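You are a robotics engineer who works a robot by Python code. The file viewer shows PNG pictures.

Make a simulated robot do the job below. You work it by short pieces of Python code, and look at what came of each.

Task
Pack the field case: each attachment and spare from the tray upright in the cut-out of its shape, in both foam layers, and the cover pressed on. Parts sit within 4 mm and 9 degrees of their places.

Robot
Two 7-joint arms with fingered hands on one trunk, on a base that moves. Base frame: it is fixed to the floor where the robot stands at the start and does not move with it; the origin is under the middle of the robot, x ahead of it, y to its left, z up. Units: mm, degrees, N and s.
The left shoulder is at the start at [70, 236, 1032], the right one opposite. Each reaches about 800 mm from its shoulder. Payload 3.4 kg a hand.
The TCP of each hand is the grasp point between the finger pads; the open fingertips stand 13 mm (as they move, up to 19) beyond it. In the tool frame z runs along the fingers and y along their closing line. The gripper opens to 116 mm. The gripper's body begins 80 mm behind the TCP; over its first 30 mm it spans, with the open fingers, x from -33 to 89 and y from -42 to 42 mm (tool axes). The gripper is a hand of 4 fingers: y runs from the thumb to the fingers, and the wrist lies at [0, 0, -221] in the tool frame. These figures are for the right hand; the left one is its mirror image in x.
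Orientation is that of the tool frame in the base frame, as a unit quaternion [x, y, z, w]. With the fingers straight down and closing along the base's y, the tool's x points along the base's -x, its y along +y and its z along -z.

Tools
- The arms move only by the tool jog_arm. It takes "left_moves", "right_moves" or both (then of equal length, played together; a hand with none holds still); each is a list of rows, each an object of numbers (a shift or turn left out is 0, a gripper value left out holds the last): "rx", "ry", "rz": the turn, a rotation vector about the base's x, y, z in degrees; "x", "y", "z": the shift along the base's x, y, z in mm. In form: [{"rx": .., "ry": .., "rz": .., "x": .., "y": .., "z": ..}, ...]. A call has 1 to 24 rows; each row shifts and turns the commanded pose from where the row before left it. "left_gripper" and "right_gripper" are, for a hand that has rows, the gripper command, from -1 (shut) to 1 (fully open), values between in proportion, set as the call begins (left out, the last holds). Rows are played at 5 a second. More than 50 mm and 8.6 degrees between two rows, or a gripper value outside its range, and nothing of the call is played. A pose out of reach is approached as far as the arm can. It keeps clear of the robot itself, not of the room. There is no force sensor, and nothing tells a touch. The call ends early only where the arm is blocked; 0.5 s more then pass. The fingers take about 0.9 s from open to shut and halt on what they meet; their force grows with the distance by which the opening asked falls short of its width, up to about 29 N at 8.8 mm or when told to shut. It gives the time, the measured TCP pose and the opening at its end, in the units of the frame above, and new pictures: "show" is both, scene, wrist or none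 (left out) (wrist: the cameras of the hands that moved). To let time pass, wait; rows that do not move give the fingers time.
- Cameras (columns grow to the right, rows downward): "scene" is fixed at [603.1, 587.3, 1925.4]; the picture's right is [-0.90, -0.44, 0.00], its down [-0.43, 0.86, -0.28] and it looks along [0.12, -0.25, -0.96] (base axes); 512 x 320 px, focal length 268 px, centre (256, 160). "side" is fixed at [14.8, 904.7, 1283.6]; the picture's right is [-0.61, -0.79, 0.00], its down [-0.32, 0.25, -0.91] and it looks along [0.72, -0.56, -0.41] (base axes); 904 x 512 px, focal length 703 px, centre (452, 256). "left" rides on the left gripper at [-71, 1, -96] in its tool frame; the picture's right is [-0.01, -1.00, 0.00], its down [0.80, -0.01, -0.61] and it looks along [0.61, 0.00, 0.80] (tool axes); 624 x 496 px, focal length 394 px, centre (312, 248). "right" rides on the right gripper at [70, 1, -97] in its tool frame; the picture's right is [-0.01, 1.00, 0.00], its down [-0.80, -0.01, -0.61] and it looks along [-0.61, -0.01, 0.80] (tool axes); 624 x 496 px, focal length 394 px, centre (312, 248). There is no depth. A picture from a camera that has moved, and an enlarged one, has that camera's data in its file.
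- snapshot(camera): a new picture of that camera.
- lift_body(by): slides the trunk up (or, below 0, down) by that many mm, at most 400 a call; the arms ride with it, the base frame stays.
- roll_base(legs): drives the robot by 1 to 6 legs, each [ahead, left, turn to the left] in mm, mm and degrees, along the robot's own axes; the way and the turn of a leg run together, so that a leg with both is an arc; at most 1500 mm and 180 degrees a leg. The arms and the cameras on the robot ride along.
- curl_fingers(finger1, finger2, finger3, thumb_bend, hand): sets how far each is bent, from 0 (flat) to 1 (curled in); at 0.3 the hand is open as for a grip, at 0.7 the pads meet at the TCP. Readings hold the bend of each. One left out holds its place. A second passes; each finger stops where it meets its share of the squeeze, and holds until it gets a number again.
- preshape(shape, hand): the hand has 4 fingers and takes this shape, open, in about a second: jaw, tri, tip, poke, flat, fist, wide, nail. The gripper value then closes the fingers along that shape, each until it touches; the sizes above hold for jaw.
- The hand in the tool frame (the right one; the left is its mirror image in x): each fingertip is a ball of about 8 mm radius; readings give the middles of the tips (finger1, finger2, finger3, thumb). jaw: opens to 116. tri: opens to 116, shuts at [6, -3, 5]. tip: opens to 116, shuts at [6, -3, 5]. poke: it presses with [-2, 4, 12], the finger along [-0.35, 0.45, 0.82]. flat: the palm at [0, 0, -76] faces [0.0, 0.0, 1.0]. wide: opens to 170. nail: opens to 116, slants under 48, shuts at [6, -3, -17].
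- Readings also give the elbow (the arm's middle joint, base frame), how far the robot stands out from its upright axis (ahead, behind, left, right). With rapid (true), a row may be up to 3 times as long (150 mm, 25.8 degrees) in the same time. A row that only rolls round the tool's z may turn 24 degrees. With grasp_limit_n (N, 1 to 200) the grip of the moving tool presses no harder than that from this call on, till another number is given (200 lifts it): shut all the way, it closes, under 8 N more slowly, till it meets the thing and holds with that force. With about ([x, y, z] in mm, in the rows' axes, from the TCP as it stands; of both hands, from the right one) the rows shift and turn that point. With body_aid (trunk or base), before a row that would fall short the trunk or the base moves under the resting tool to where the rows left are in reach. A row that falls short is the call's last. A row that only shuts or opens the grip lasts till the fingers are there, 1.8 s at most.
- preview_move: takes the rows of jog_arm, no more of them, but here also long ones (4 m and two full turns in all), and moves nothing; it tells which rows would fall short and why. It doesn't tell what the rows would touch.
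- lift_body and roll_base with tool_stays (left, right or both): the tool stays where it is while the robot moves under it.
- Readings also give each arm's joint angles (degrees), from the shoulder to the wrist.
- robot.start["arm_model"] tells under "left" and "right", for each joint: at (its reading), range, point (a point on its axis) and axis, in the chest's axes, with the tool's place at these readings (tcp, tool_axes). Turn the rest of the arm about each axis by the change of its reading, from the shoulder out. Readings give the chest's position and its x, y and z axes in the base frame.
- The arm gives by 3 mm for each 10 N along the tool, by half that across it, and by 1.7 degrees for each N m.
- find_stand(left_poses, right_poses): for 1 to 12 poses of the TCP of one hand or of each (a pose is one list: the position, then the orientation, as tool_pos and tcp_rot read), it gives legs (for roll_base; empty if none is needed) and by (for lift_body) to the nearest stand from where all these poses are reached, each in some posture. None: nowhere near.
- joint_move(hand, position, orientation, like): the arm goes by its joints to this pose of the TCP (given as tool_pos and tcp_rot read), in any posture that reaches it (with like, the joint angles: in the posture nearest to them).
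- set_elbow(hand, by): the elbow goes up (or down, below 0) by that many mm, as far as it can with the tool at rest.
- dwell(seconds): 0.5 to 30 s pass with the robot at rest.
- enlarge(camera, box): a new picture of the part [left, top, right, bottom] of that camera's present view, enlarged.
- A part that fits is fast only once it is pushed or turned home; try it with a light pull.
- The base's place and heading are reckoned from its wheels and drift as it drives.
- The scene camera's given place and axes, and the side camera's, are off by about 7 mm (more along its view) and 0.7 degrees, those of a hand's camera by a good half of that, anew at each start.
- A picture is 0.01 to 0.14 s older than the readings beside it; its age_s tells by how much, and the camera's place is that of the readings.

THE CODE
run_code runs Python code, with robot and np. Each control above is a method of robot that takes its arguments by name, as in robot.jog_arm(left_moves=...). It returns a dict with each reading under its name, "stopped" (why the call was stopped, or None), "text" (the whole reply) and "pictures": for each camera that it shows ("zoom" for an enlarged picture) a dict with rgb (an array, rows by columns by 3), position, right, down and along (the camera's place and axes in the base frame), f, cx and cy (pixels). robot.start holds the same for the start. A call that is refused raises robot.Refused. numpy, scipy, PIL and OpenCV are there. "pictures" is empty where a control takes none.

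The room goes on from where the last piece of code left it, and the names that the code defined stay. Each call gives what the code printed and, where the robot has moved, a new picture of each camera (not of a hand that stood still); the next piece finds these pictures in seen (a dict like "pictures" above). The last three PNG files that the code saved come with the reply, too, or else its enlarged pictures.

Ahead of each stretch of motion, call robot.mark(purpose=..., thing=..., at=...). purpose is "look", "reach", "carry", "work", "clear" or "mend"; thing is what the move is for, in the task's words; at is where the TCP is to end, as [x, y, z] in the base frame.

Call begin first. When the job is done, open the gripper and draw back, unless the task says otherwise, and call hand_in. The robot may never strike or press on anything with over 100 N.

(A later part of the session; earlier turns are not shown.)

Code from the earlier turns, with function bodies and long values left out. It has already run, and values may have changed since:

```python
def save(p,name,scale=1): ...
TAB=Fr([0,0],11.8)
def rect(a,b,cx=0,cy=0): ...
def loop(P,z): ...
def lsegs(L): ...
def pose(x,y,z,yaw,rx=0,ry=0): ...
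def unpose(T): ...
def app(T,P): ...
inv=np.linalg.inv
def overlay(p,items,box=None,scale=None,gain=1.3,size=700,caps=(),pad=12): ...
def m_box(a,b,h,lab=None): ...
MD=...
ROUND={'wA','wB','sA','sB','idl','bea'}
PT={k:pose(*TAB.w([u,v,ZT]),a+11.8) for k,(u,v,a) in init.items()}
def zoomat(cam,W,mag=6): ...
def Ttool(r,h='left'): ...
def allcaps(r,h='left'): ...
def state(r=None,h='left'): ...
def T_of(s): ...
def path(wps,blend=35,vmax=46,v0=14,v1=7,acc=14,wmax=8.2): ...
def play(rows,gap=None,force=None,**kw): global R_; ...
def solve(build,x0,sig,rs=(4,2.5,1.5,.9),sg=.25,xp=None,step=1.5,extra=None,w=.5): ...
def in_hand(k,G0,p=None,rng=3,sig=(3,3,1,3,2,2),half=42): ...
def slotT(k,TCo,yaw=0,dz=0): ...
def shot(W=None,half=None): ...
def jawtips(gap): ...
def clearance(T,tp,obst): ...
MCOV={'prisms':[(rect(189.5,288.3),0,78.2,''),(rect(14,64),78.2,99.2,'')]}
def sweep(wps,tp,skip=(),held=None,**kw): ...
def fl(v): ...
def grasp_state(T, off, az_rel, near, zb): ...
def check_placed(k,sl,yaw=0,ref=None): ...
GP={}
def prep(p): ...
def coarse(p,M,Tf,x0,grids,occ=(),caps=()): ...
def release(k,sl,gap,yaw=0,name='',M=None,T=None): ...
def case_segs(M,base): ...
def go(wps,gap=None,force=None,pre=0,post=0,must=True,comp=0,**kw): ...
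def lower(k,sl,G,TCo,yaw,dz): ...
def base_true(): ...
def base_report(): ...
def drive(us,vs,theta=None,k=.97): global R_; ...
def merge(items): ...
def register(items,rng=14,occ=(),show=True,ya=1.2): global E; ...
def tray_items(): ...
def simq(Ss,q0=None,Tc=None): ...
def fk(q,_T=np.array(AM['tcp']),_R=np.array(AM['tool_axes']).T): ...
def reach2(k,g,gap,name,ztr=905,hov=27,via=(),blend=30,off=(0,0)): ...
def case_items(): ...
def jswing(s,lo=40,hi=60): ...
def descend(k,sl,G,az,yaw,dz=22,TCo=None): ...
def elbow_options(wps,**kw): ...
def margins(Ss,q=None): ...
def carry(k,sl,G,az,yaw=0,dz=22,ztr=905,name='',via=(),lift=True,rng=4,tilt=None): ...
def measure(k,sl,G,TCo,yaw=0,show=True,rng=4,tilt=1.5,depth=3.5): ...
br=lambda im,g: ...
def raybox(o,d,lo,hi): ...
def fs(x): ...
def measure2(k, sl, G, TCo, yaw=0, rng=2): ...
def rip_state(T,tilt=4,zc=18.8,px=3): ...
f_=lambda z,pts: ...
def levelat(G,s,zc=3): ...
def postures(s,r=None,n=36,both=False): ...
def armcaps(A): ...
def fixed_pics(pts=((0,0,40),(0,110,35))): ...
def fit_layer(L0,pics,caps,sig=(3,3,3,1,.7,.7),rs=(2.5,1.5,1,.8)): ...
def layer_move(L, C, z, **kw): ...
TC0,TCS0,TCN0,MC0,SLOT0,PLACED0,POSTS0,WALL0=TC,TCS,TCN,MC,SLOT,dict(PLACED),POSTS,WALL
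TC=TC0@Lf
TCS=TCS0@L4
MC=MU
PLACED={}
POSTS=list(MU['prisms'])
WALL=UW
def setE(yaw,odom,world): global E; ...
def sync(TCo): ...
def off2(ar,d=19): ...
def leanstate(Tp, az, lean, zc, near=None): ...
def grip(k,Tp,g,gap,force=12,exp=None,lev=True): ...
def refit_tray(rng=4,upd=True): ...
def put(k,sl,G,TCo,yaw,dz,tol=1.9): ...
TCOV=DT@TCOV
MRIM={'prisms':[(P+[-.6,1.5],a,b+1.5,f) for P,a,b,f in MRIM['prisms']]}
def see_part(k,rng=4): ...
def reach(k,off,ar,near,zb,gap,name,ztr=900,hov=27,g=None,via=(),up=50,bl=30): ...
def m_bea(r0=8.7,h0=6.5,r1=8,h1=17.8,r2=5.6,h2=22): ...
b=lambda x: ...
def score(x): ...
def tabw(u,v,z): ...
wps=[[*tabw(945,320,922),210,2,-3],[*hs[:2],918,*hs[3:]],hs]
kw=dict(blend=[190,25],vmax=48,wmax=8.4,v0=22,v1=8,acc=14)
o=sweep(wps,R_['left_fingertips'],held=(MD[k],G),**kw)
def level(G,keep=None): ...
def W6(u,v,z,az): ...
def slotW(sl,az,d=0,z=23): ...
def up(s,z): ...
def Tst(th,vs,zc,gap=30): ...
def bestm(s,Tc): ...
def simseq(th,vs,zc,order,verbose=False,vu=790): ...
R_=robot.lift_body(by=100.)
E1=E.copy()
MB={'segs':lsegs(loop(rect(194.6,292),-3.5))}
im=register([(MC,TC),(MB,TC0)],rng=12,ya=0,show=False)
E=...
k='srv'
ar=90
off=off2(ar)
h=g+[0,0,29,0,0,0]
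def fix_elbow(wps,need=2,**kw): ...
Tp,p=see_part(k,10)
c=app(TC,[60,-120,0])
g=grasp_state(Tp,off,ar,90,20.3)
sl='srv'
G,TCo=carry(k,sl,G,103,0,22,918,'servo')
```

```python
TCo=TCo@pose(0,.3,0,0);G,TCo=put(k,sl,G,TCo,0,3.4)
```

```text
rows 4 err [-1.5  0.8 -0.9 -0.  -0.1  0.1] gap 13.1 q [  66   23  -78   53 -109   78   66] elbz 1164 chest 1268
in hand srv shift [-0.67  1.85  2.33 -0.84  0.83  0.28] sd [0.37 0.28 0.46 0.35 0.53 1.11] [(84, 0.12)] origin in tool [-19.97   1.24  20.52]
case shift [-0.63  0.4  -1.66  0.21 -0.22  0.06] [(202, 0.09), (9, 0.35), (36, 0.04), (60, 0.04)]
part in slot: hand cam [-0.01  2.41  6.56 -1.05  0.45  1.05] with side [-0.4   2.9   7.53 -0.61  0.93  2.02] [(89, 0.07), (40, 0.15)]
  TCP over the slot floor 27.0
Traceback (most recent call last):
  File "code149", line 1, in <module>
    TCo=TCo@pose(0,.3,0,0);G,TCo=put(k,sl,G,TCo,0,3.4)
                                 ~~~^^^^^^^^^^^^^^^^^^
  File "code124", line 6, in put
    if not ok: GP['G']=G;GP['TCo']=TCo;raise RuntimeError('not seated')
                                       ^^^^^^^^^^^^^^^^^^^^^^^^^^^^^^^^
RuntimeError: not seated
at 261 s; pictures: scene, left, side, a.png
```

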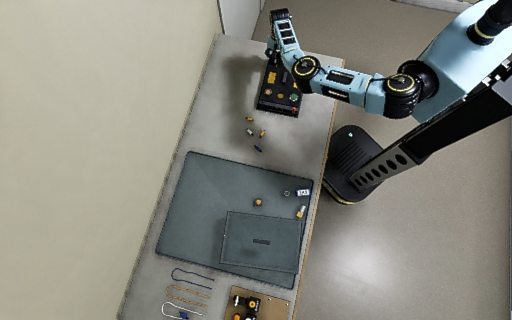

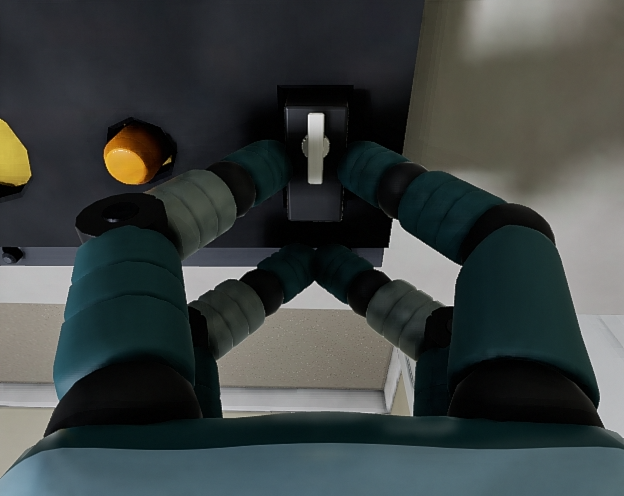

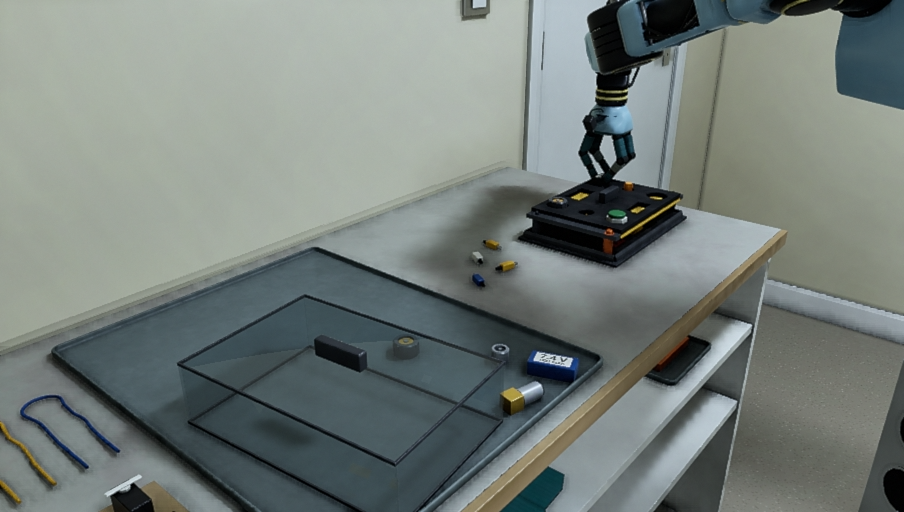

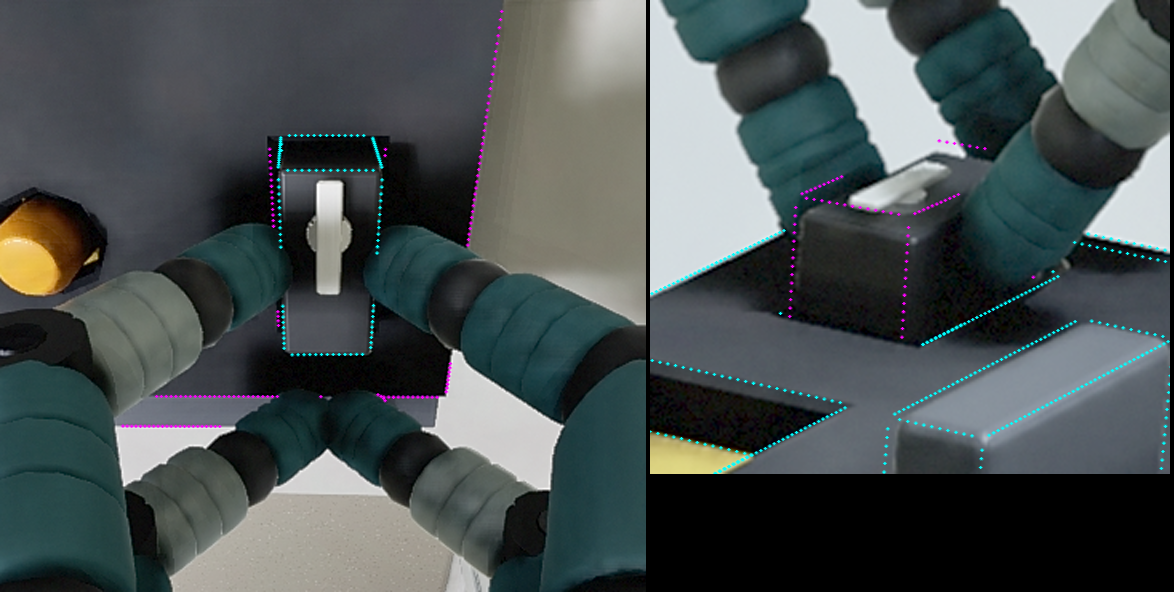

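```python
def side_depth(k,sl,yaw=0,z0=3.5):
    T0=slotT(sl,TCS,yaw,z0);ps=prep(zoomat('side',T0[:3,3]+[0,0,12]));A=TCS@inv(inv(E)@TC);caps=[(app(A,a),app(A,b),r-1) for a,b,r in allcaps(R_)]
    oc=[(MD[j],TCS@T) for j,T in PLACED.items() if j!=k]+[({'prisms':[(rect(190,290),-10,9.5,'')]+POSTS},TCS)];Tf=lambda x:T0@pose(*x)
    x=coarse(ps,MD[k],Tf,np.zeros(6),{0:np.arange(-2,2.1,.4),2:np.arange(-4,7,.4)},oc,caps)
    x,sd,e=solve(lambda x:[(ps,MD[k],Tf(x),oc,caps)],x,[1.5,1,3,.01 if k in ROUND else 1,1,1],rs=(1,.7),xp=np.zeros(6));print('side only',(x+[0,0,z0,0,0,0]).round(2),e)
    save(overlay(ps,[(MD[k],Tf(x),oc)],caps=caps,size=600,pad=60,gain=2.2),'b.png');return x[2]+z0
zz=side_depth(k,sl)
```

```text
side only [ 0.84  0.21  4.16 -0.52 -0.75 -0.59] [(42, 0.14)]
at 261 s; pictures: b.png
```

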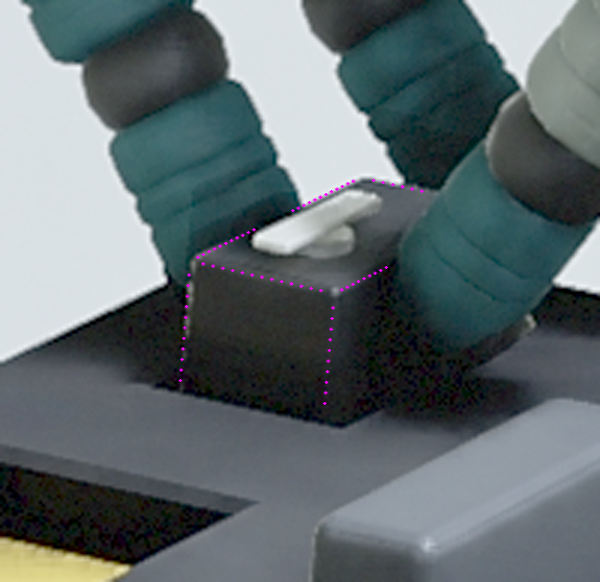

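```python
print('TCP over floor by E',(E@Ttool(R_))[2,3]-TC[2,3],unpose(E))
E[2,3]=-1.6
def sync(TCo,w=.6):
    c=Ttool(R_)[:3,3].copy();c[2]=TCo[2,3];d=(app(TC@inv(TCo),c)-app(E,c))*[w,w,0];E[:3,3]+=d;print('  sync',d.round(1))
sync(GP['TCo']);release(k,sl,27,0,name='servo');case_segs(MC,WALL)
k='sB';ar=90+11.8-unpose(PT[k])[3];off=(0,0)
Tp=reach(k,off,ar,100,20,27,'second small wheel',ztr=900)
save(check_placed('srv','srv'),'b.png')
```

```text
TCP over floor by E 24.50073244648047 [  3.1  -12.21  -2.19   0.95   0.     0.  ]
  sync [-0.5  0.2  0. ]
  sweep {'layer': 1.8, 'in_srv': 3.0, 'in_bea': 17.4, 'sB': 17.9}
  margins [102.  31.  34.  33.  55.  30. 100.] end [  57.  108. -113.   78.  -59.   42.  -12.] rows 20
  rows 20 err [-0.8 -3.1  2.   0.2 -0.2  0.1] gap 28.0 q [  56  109 -112   79  -60   41  -11] elbz 1293 chest 1266
part sB shift [-2.03 -3.45  1.47 -0.  ] [(242, 0.09)]
  in tool [-0.09  1.15 47.55] turn -0.184277178392108
placed srv [ 0.18  1.26 -0.31 -0.48 -0.03 -0.38] [(72, 0.11), (76, 0.2)]
at 268 s; pictures: scene, left, side, a.png, b.png
```

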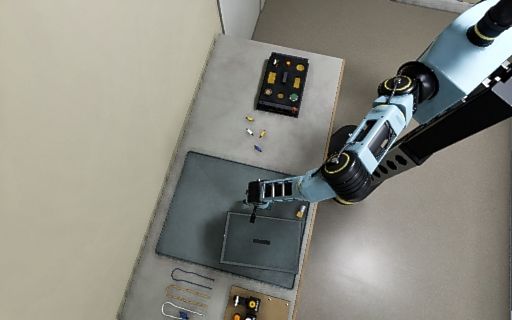

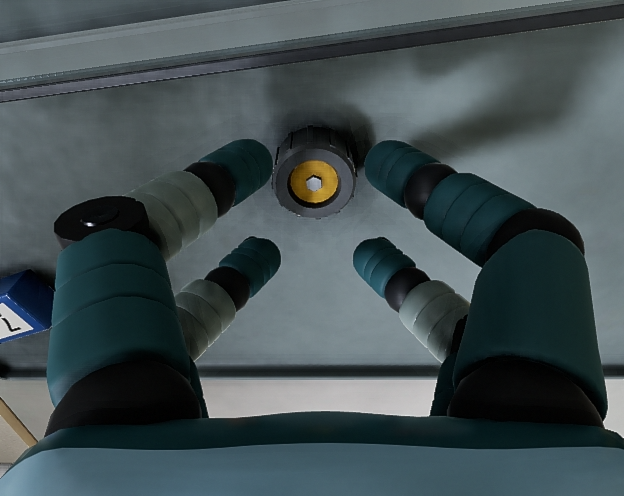

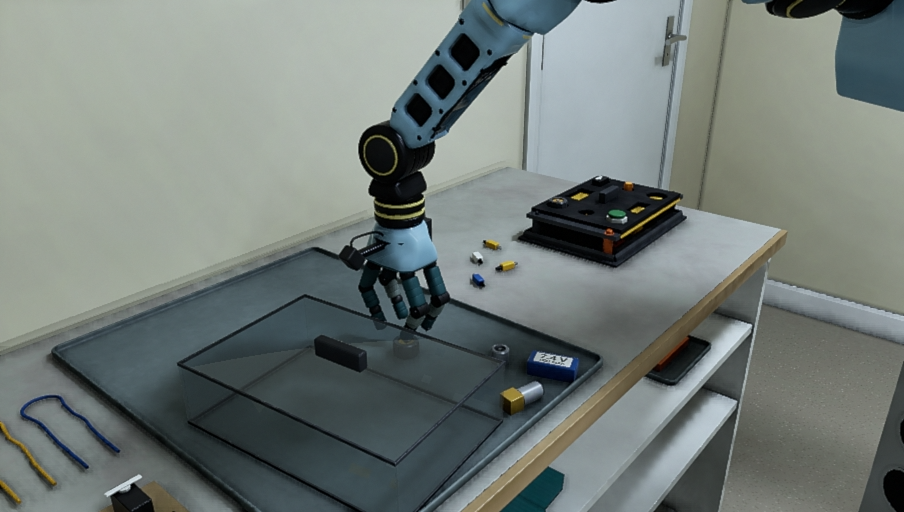

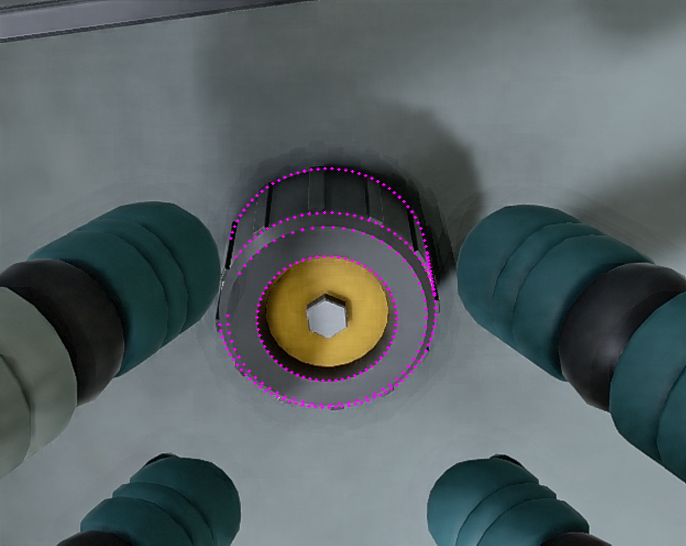

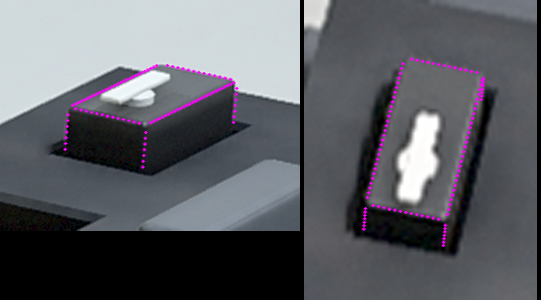

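```python
def grip(k,Tp,g,gap,force=12,exp=None,pair=None):
    G0=inv(T_of(g))@Tp;g=g.copy();g[:3]+=T_of(g)[:3,:3]@[.5,0,0];s0=state();m=g.copy();m[2]+=(s0[2]-g[2])*.62
    go([m,g],blend=4,v0=7,acc=4,v1=4,vmax=10,wmax=5,comp=.35)
    r=play([{'z':0}],gap=gap,force=force);tp=np.array(r['left_fingertips']);print('  grip gap',r['left_finger_gap'],r['left_fingertips'])
    G0[1,3]+=tp[[0,3] if G0[0,3]<-10 else [0,1,2,3],1].mean()
    G,p=in_hand(k,G0,sig=(3,3,1,3,.5,.5));GP['p']=p;GP['T']=Ttool(R_)@G;GP['G']=G
    im=overlay(p,[(MD[k],GP['T'],())],caps=p['caps'],box=[0,0,624,496],scale=1,gain=1.4);save(im,'g.png')
    if exp and not exp[0]<=r['left_finger_gap']<=exp[1]: raise RuntimeError('unexpected gap')
    return level(G)
g=grasp_state(Tp,off,ar,100,20.2);G=grip(k,Tp,g,3,12,(9,19));assert abs(G[0,3])<3
sl='sB';G,TCo=carry(k,sl,G,95,0,22,918,'second small wheel');print(R_['left_finger_gap'],R_['left_fingertips'])
```

```text
rows 4 err [ 1.   2.8 -0.8 -0.1 -0.1 -0.3] gap 28.0 q [  57  104 -118   76  -55   37  -14] elbz 1279 chest 1266
  grip gap 10.9 [[-19.1, 12.3, 4.0], [19.2, 6.6, 3.4], [18.6, -7.1, 3.7], [-20.6, -11.6, 3.8]]
in hand sB shift [-0.18  1.94  1.99 -0.   -0.34  0.22] sd [0.15 0.33 0.36 0.01 0.42 0.43] [(138, 0.07)] origin in tool [-1.94 -0.14 18.2 ]
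  sweep {'layer': 12.2, 'case': 19.2, 'cover': 22.2, 'in_hex': 33.8}
  margins [109.  27.  29.  19.  47.  24.  88.] end [  57.   33.  -74.   89. -117.   87.   83.] rows 20
  rows 20 err [-0.8 -0.1  0.2  0.1  0.   0. ] gap 11.0 q [  59   33  -77   90 -116   85   84] elbz 1148 chest 1267
in hand sB shift [ 0.21 -0.29 -0.01 -0.    1.09  1.78] sd [0.24 0.38 0.38 0.01 0.62 0.72] [(103, 0.06)] origin in tool [-1.68 -0.38 18.21]
case shift [ 1.03  0.58  0.4   0.8  -0.31  0.05] [(182, 0.06), (73, 0.02), (29, 0.2), (45, 0.02)]
part in slot: hand cam [-1.79 -0.71 21.79 -7.44  1.55  1.6 ] with side [-2.01 -1.36 20.6  -7.44  1.57  1.79] [(125, 0.13), (83, 0.09)]
11.0 [[-18.9, 11.0, 3.5], [19.2, 6.6, 3.4], [18.6, -7.1, 3.7], [-20.1, -10.5, 3.2]]
at 276 s; pictures: scene, left, side, g.png, a.png
```

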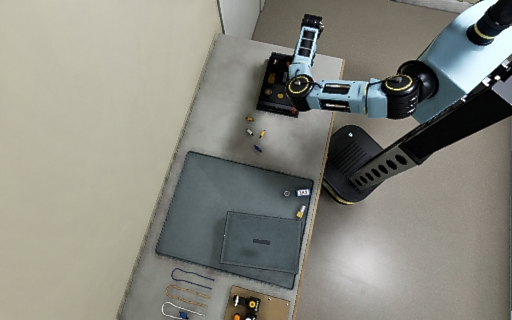

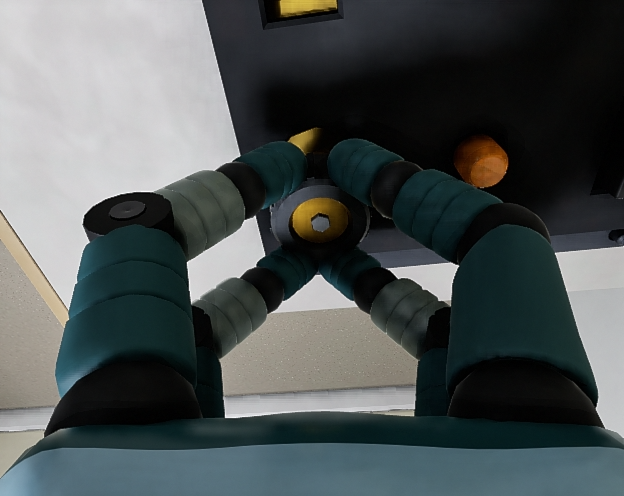

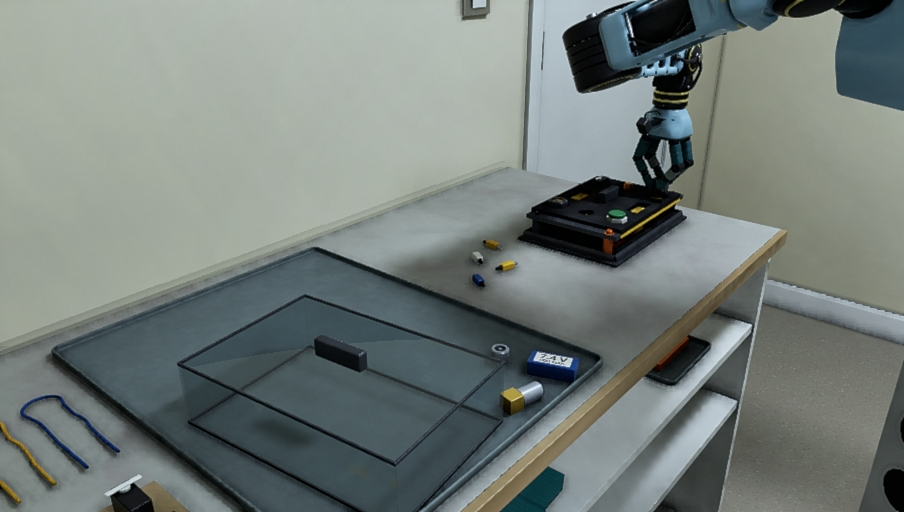

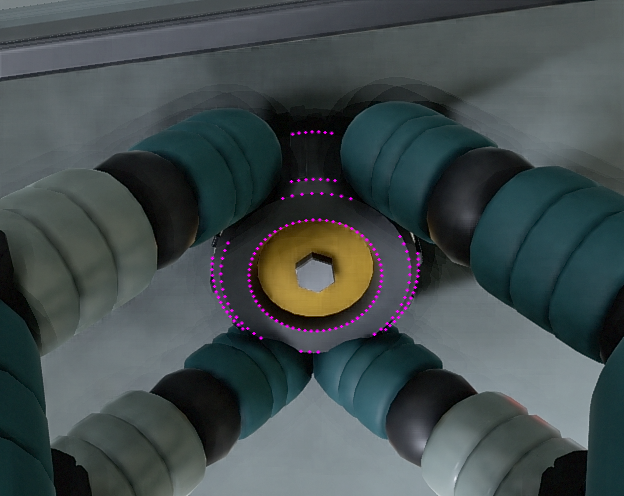

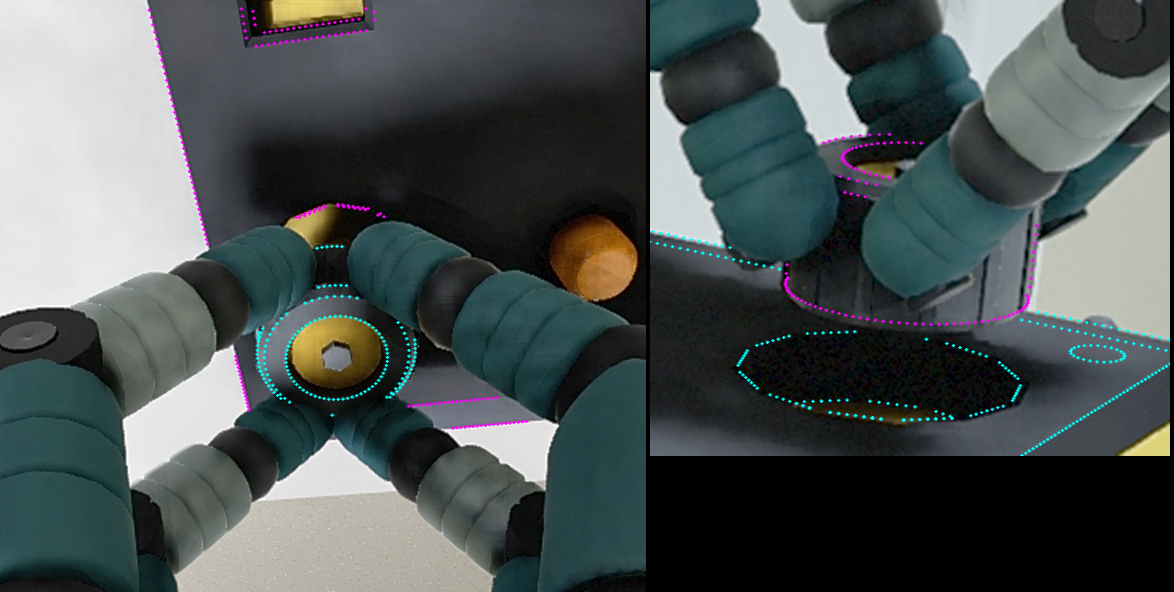

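```python
try: G,TCo=put(k,sl,G,TCo,0,4.6)
except RuntimeError as ex: print(ex);G,TCo=GP['G'],GP['TCo']
zz=side_depth(k,sl,0,4.5)
```

```text
rows 4 err [-0.3 -0.4 -1.2  0.   0.3 -0. ] gap 11.1 q [  58   33  -78   88 -116   83   83] elbz 1144 chest 1267
in hand sB shift [ 0.07  0.52  1.09  0.   -0.16  0.26] sd [0.23 0.51 0.45 0.01 0.75 0.71] [(101, 0.06)] origin in tool [-1.51 -0.36 18.31]
case shift [ 0.16 -0.34 -0.33  0.14  0.07  0.04] [(183, 0.07), (60, 0.04), (50, 0.18), (54, 0.06)]
part in slot: hand cam [-0.87  0.89  4.83 -7.59  1.36  2.03] with side [-0.92  0.9   4.89 -7.59  1.25  2.11] [(122, 0.06), (42, 0.1)]
  TCP over the slot floor 23.1
side only [-0.32 -0.07  4.52  0.    0.84  0.4 ] [(33, 0.1)]
at 277 s; pictures: scene, left, side, a.png, b.png
```

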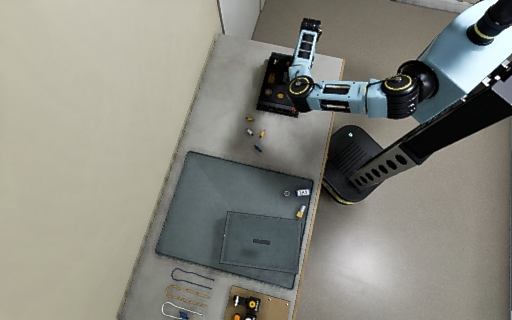

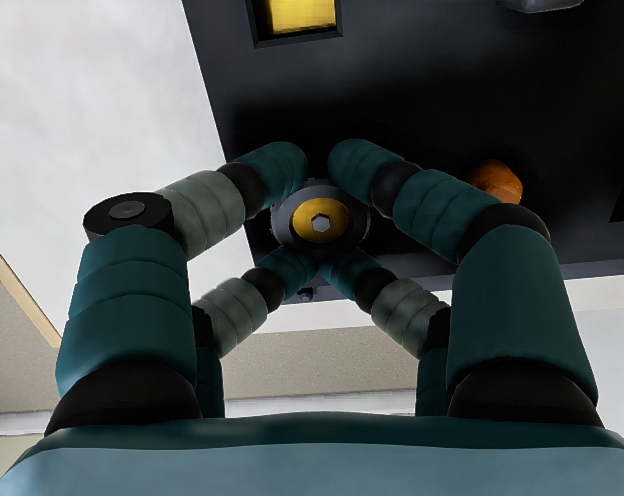

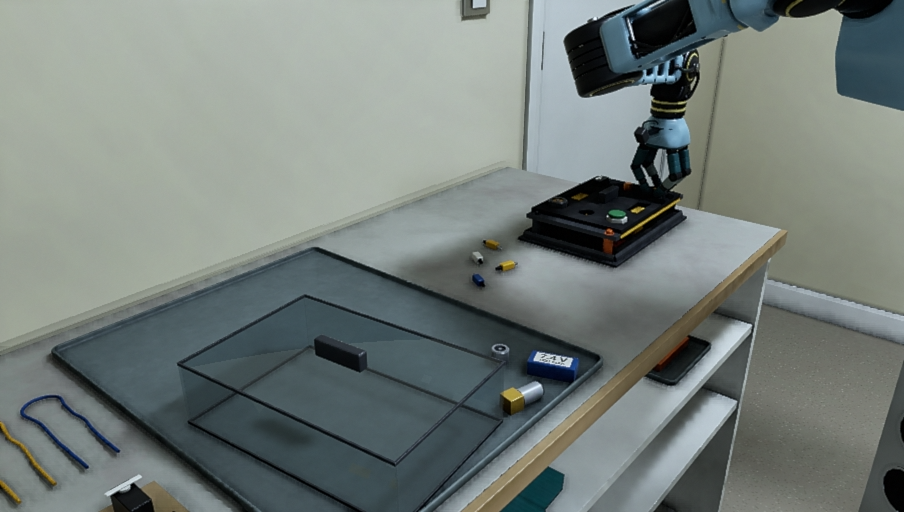

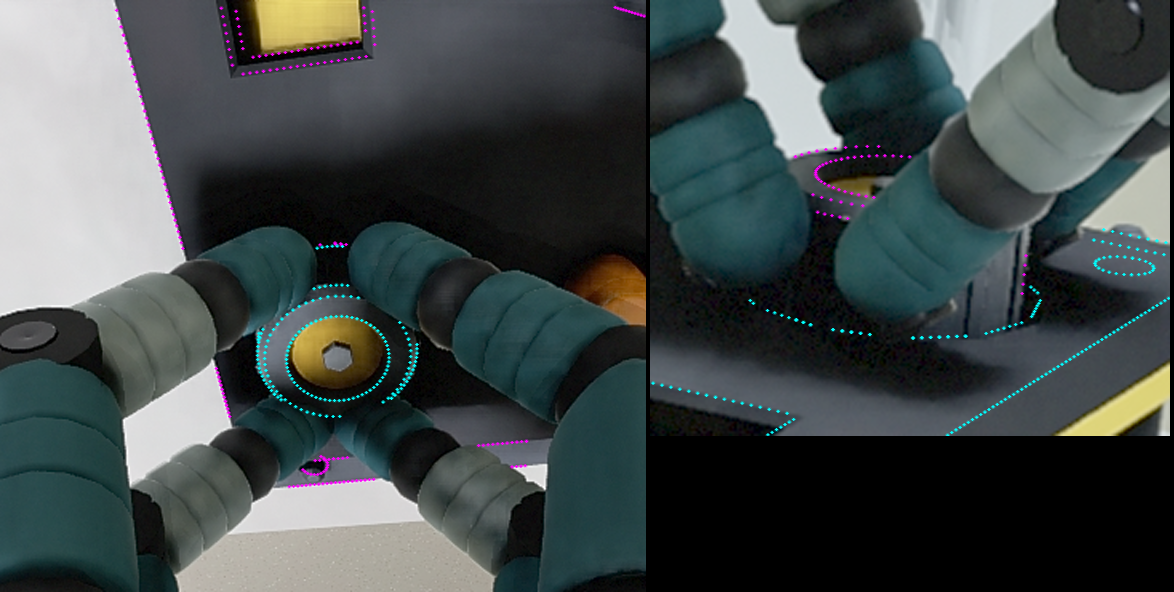

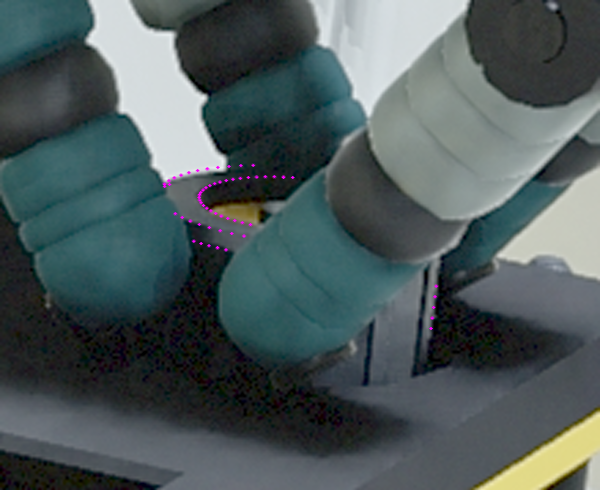

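```python
print(clearance(Ttool(R_),jawtips(35),{j:(MD[j],TCo@T) for j,T in PLACED.items()}))
sync(TCo);release(k,sl,35,0,name='second small wheel');case_segs(MC,WALL)
k='bat';ar=90;off=(0,0)
Tp=reach(k,off,ar,33,21,35,'battery',ztr=900,via=[[*tabw(790,130,915),62,0,0]])
save(check_placed('sB','sB'),'b.png')
def rim_view(k,Tp):
    p=shot();A=Tp@inv(PT[k]);A=inv(E)@pose(*(app(E,Tp[:3,3])-PT[k][:3,3]),0)
    save(overlay(p,[(MRIM,A@pose(0,0,0,11.8),()),(MCOV,A@TCOV,())]+[(MD[j],A@PT[j],()) for j in PT],caps=p['caps'],box=[0,0,624,430],scale=1.7,gain=1.4),'c.png')
rim_view(k,Tp)
```

```text
{'bea': 15.9, 'srv': 60.2, 'hex': 105.7}
  sync [-0.7 -0.2 -0. ]
  sweep {'layer': 0.3, 'in_sB': 6.4, 'in_bea': 15.9, 'bat': 17.7}
  margins [109.  10.  27.  18.  48.  27.  88.] end [  47.  128. -120.  121.  -99.   21.  -43.] rows 20
  rows 20 err [-0.3  1.5 -0.6 -0.1  0.2  0.2] gap 35.7 q [  45  127 -120  121 -101   20  -41] elbz 1360 chest 1268
part bat shift [-1.96 -2.15 -0.6  -0.08] [(282, 0.15)]
  in tool [ 3.32 -2.45 48.  ] turn 0.015345995386809363
placed sB [-0.52  0.54 -0.1  -0.   -0.66 -0.24] [(147, 0.11), (161, 0.29)]
at 284 s; pictures: scene, left, side, a.png, b.png, c.png
```

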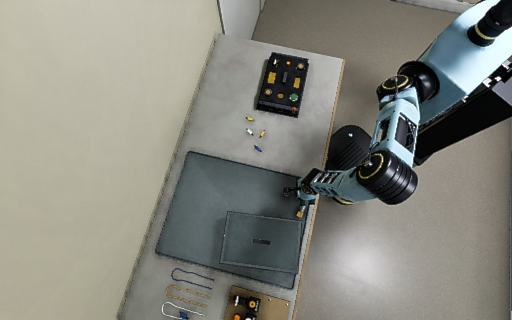

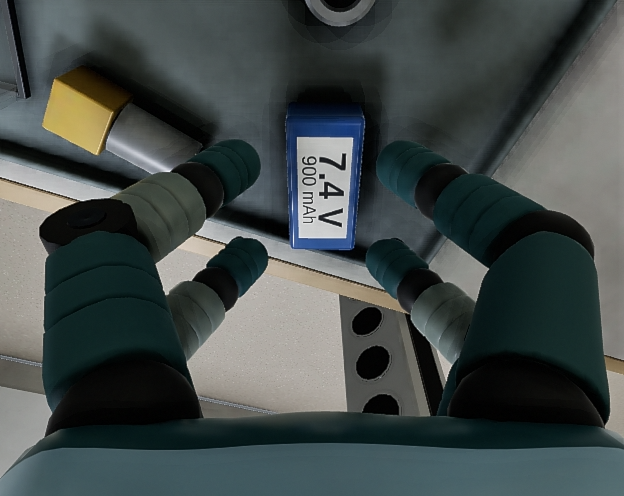

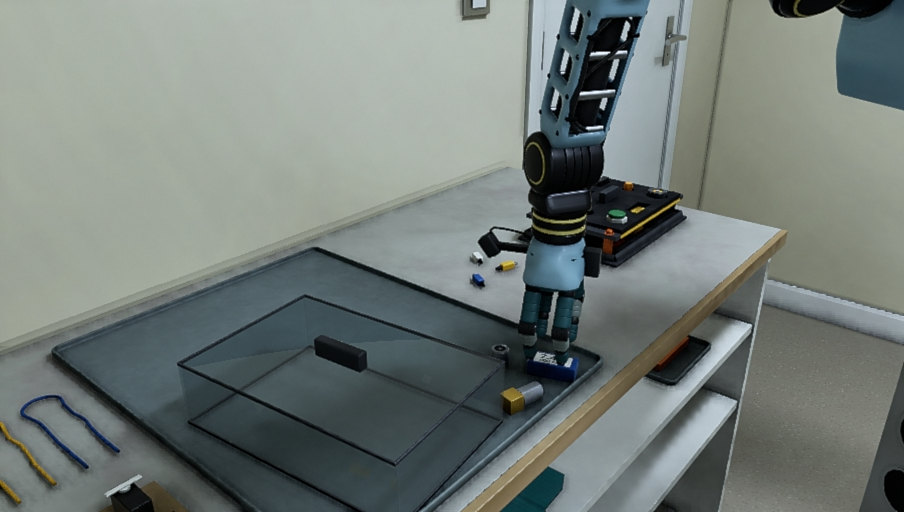

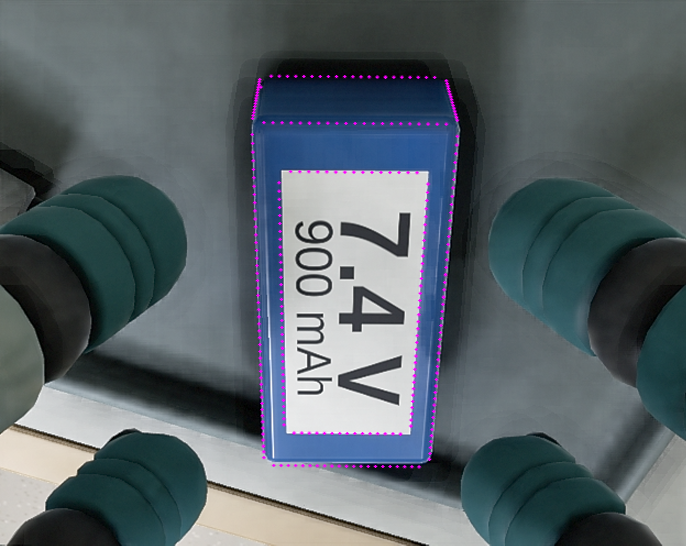

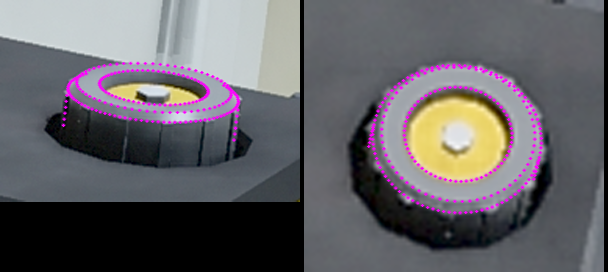

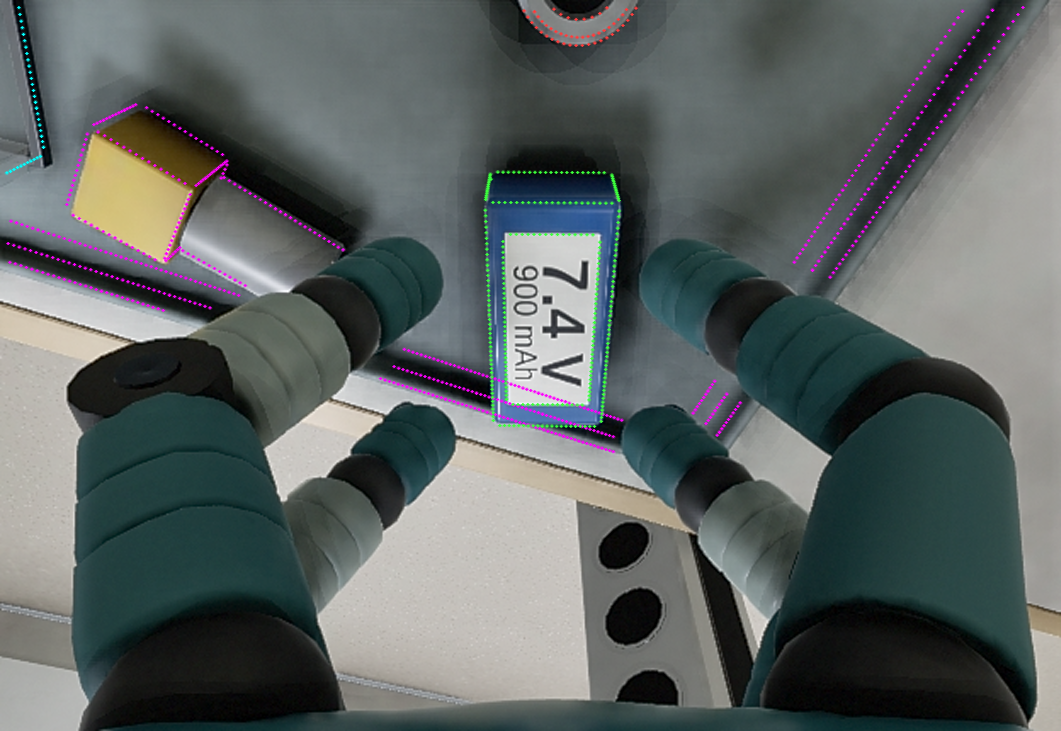

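```python
ob={j:(MD[j],TC@T) for j,T in PLACED.items()};ob['handle']=({'prisms':[(rect(13.5,52),9.8,30.5,'')]},TC)
for j,gaps in(('bat',(23,27,31,35)),('mot',(16,20,24,28))):
    for gp in gaps: print(j,gp,clearance(T_of(np.r_[slotW(j,91,0,23.5)]),jawtips(gp),ob))
for a in(60,90,120,180):print('idl',a,clearance(T_of(slotW('idl',a,19,23.5)),jawtips(29),ob),clearance(T_of(slotW('idl',a,19,23.5)),np.array([[-19,17,4],[19,6,0],[19,-6,0],[-19,-17,4.]]),ob))
```

```text
bat 23 {'handle': 11.6, 'srv': 34.2, 'sA': 40.2}
bat 27 {'handle': 10.5, 'srv': 34.7, 'sA': 40.8}
bat 31 {'handle': 9.4, 'srv': 35.4, 'sA': 41.4}
bat 35 {'handle': 8.4, 'srv': 36.1, 'sA': 42.1}
mot 16 {'handle': 13.9, 'sB': 37.6, 'hex': 38.7}
mot 20 {'handle': 12.6, 'sB': 38.1, 'hex': 39.4}
mot 24 {'handle': 11.3, 'sB': 38.7, 'hex': 40.2}
mot 28 {'handle': 10.2, 'sB': 39.3, 'hex': 41.1}
idl 60 {'handle': -2.7, 'hex': 3.6, 'sA': 13.5} {'handle': 3.9, 'hex': 14.5, 'sA': 16.5}
idl 90 {'sA': 7.2, 'hex': 8.9, 'handle': 13.5} {'handle': 7.6, 'sA': 11.3, 'hex': 12.2}
idl 120 {'handle': -2.2, 'sA': 3.7, 'hex': 14.7} {'handle': 3.8, 'sA': 15.4, 'hex': 17.2}
idl 180 {'sA': 3.0, 'handle': 12.3, 'hex': 37.0} {'sA': -2.9, 'handle': 15.5, 'hex': 35.7}
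at 284 s; pictures: none, as the robot has not moved
```

```python
g=grasp_state(Tp,(0,2.5),ar,33,20.6);G=grip(k,Tp,g,17,14,(22,30));assert abs(G[0,3]-2.5)<3.5
sl='bat';G,TCo=carry(k,sl,G,103,0,22,905,'battery',via=[[*tabw(780,130,918),68,0,0]]);print(R_['left_finger_gap'],R_['left_fingertips'])
```

```text
rows 4 err [-0.4 -2.1  0.5 -0.   0.1  0.1] gap 35.7 q [  49  122 -125  117 -108   18  -33] elbz 1339 chest 1268
  grip gap 24.4 [[-19.2, 19.2, 4.4], [19.1, 19.0, 3.6], [18.5, -19.5, 4.2], [-19.5, -18.7, 4.7]]
in hand bat shift [-0.35 -0.2  -0.6   0.68 -0.32  0.56] sd [0.17 0.15 0.26 0.2  0.37 0.3 ] [(199, 0.13)] origin in tool [ 2.9   0.01 21.2 ]
  sweep {'rim': 0.1, 'layer': 12.2, 'mot': 18.3, 'case': 19.2}
  margins [108.  11.  22.  17.  54.  30. 103.] end [  59.   44.  -71.   79. -110.   82.   68.] rows 18
  rows 18 err [ 1.2 -1.8 -0.8 -0.5 -0.1 -0.3] gap 24.5 q [  60   45  -73   80 -110   81   68] elbz 1171 chest 1266
in hand bat shift [ 0.07  0.19 -0.74  0.38  0.83 -0.33] sd [0.18 0.18 0.25 0.23 0.3  0.56] [(211, 0.09)] origin in tool [ 2.62 -0.09 21.94]
case shift [-0.67 -0.34 -1.02  0.62 -0.22  0.11] [(450, 0.09), (98, 0.29), (47, 0.05), (212, 0.04)]
part in slot: hand cam [ 1.61 -1.82 21.48 -0.71  0.74 -0.94] with side [ 1.16 -1.62 22.05 -0.82  0.71  0.56] [(233, 0.15), (164, 0.19)]
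24.5 [[-19.2, 19.2, 4.4], [19.1, 19.0, 3.6], [18.5, -19.5, 4.2], [-19.5, -18.7, 4.7]]
at 291 s; pictures: scene, left, side, g.png, a.png
```

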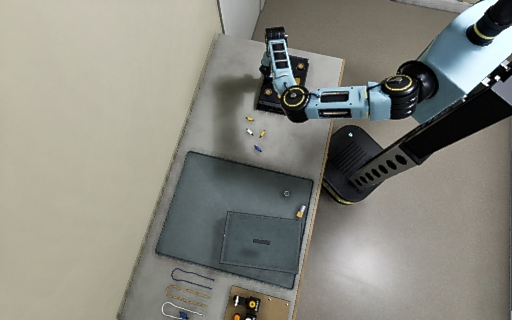

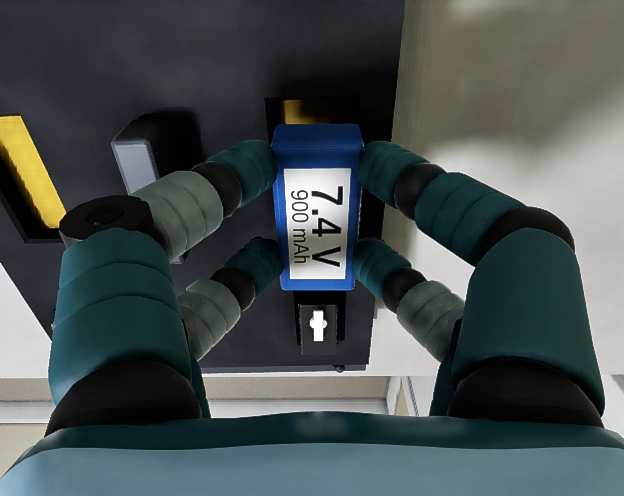

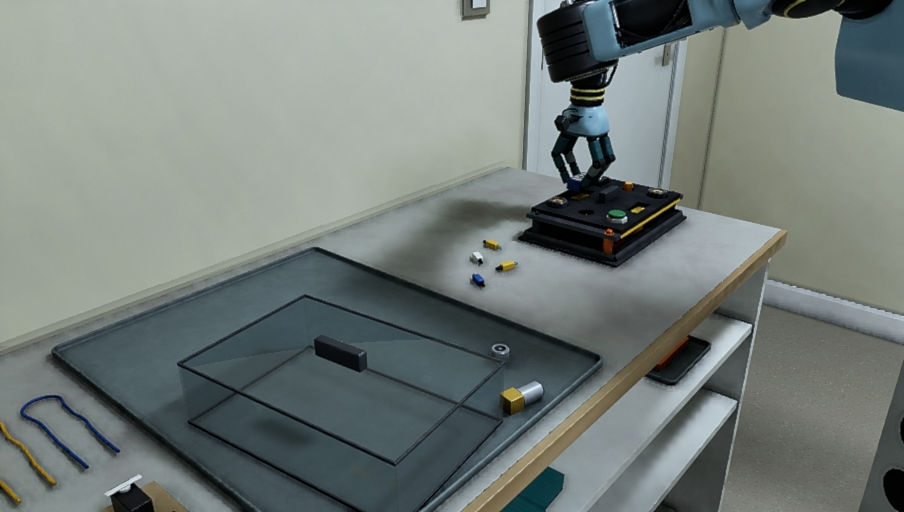

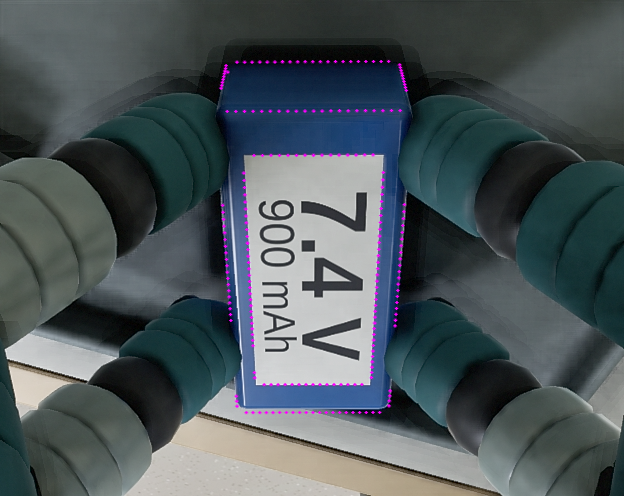

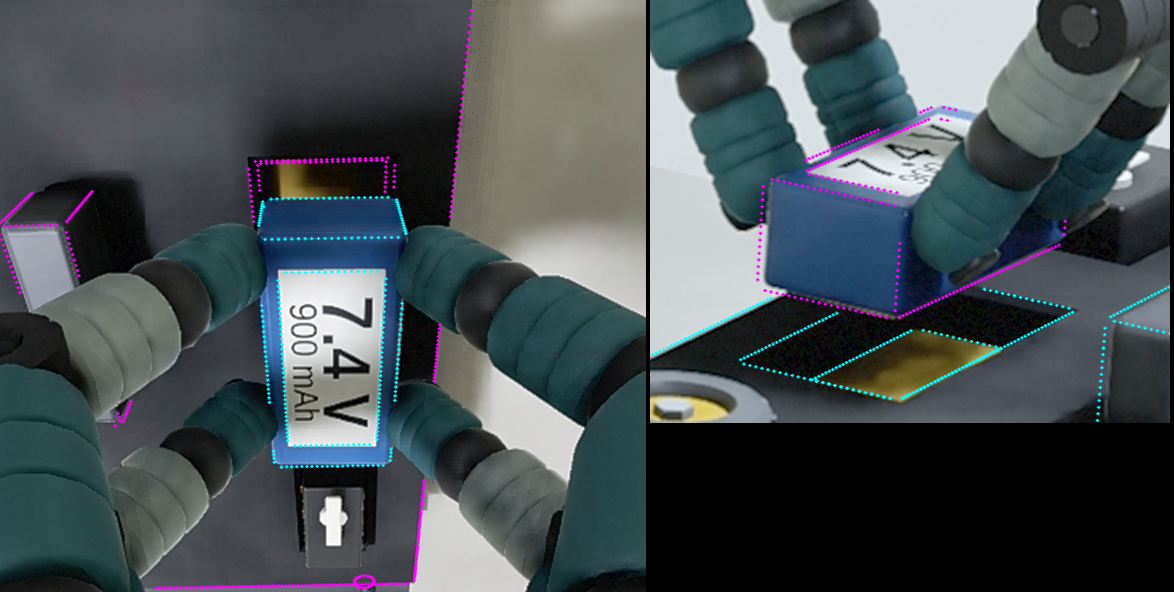

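```python
TCo=TCo@pose(.5,.5,0,0)
try: G,TCo=put(k,sl,G,TCo,0,2.6)
except RuntimeError as ex: print(ex);G,TCo=GP['G'],GP['TCo']
zz=side_depth(k,sl,0,2.5)
```

```text
rows 5 err [-0.2  1.4  0.8  0.4  0.2  0.2] gap 24.4 q [  58   44  -73   78 -110   80   68] elbz 1164 chest 1266
in hand bat shift [ 0.39 -0.06 -0.71  0.06 -0.29 -1.3 ] sd [0.2  0.31 0.34 0.23 0.38 0.63] [(173, 0.07)] origin in tool [ 2.58 -0.01 22.08]
case shift [-0.41 -0.69  0.12  0.02 -0.2   0.05] [(220, 0.04), (38, 0.19), (32, 0.01), (59, 0.03)]
part in slot: hand cam [ 1.1   1.1   2.52  0.44  0.56 -0.11] with side [0.79 1.55 3.13 0.41 1.06 0.82] [(196, 0.14), (100, 0.19)]
  TCP over the slot floor 24.6
side only [0.5  0.09 3.22 0.16 0.45 0.32] [(90, 0.19)]
at 292 s; pictures: scene, left, side, a.png, b.png
```

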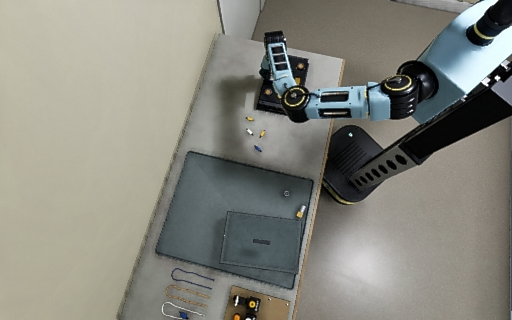

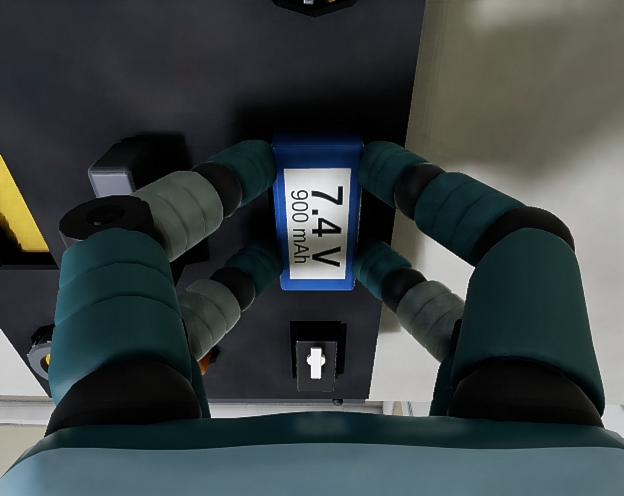

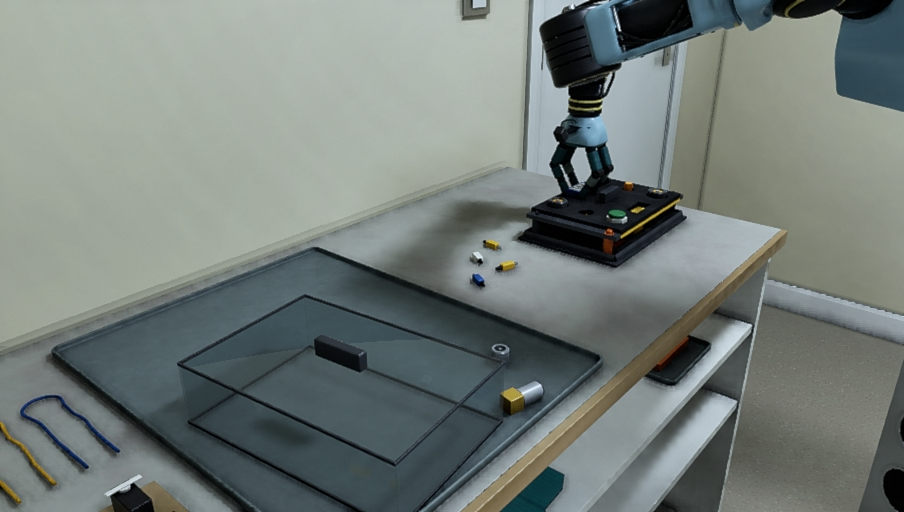

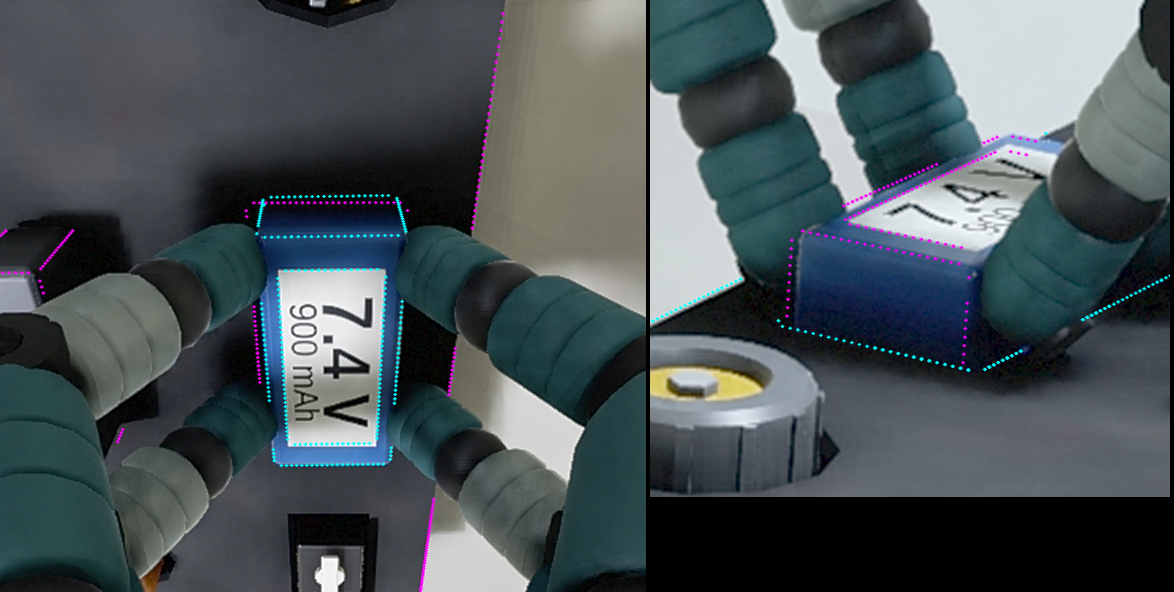

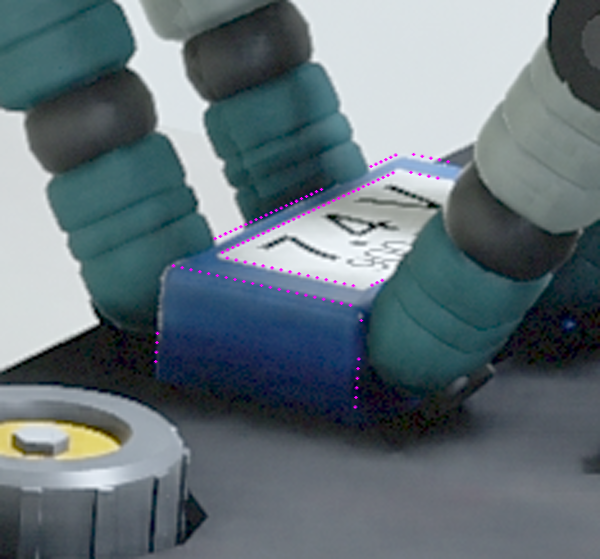

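```python
sync(TCo);release(k,sl,32,0,name='battery');case_segs(MC,WALL)
k='idl';ar=90+11.8-unpose(PT[k])[3];off=off2(ar)
Tp=reach(k,off,ar,100,20,31,'idler roller',ztr=900,via=[[*tabw(790,130,912),102,0,0]])
save(check_placed('bat','bat'),'b.png')
```

```text
sync [0.4 0.3 0. ]
  sweep {'layer': 0.6, 'in_bat': 1.1, 'idl': 17.4, 'in_sA': 37.4}
  margins [109.  18.  36.  26.  54.  31. 102.] end [  44.  121. -111.  113.  -86.   26.   19.] rows 17
  rows 17 err [-0.8 -0.3  0.1 -0.1  0.1 -0.2] gap 32.4 q [  41  121 -109  113  -86   24   20] elbz 1349 chest 1267
part idl shift [-1.54 -2.53  0.36 -0.  ] [(203, 0.1)]
  in tool [ 2.14  1.31 46.7 ] turn 0.13834844837930405
placed bat [0.24 1.43 0.09 0.52 0.37 0.22] [(203, 0.14), (183, 0.11)]
at 298 s; pictures: scene, left, side, a.png, b.png
```

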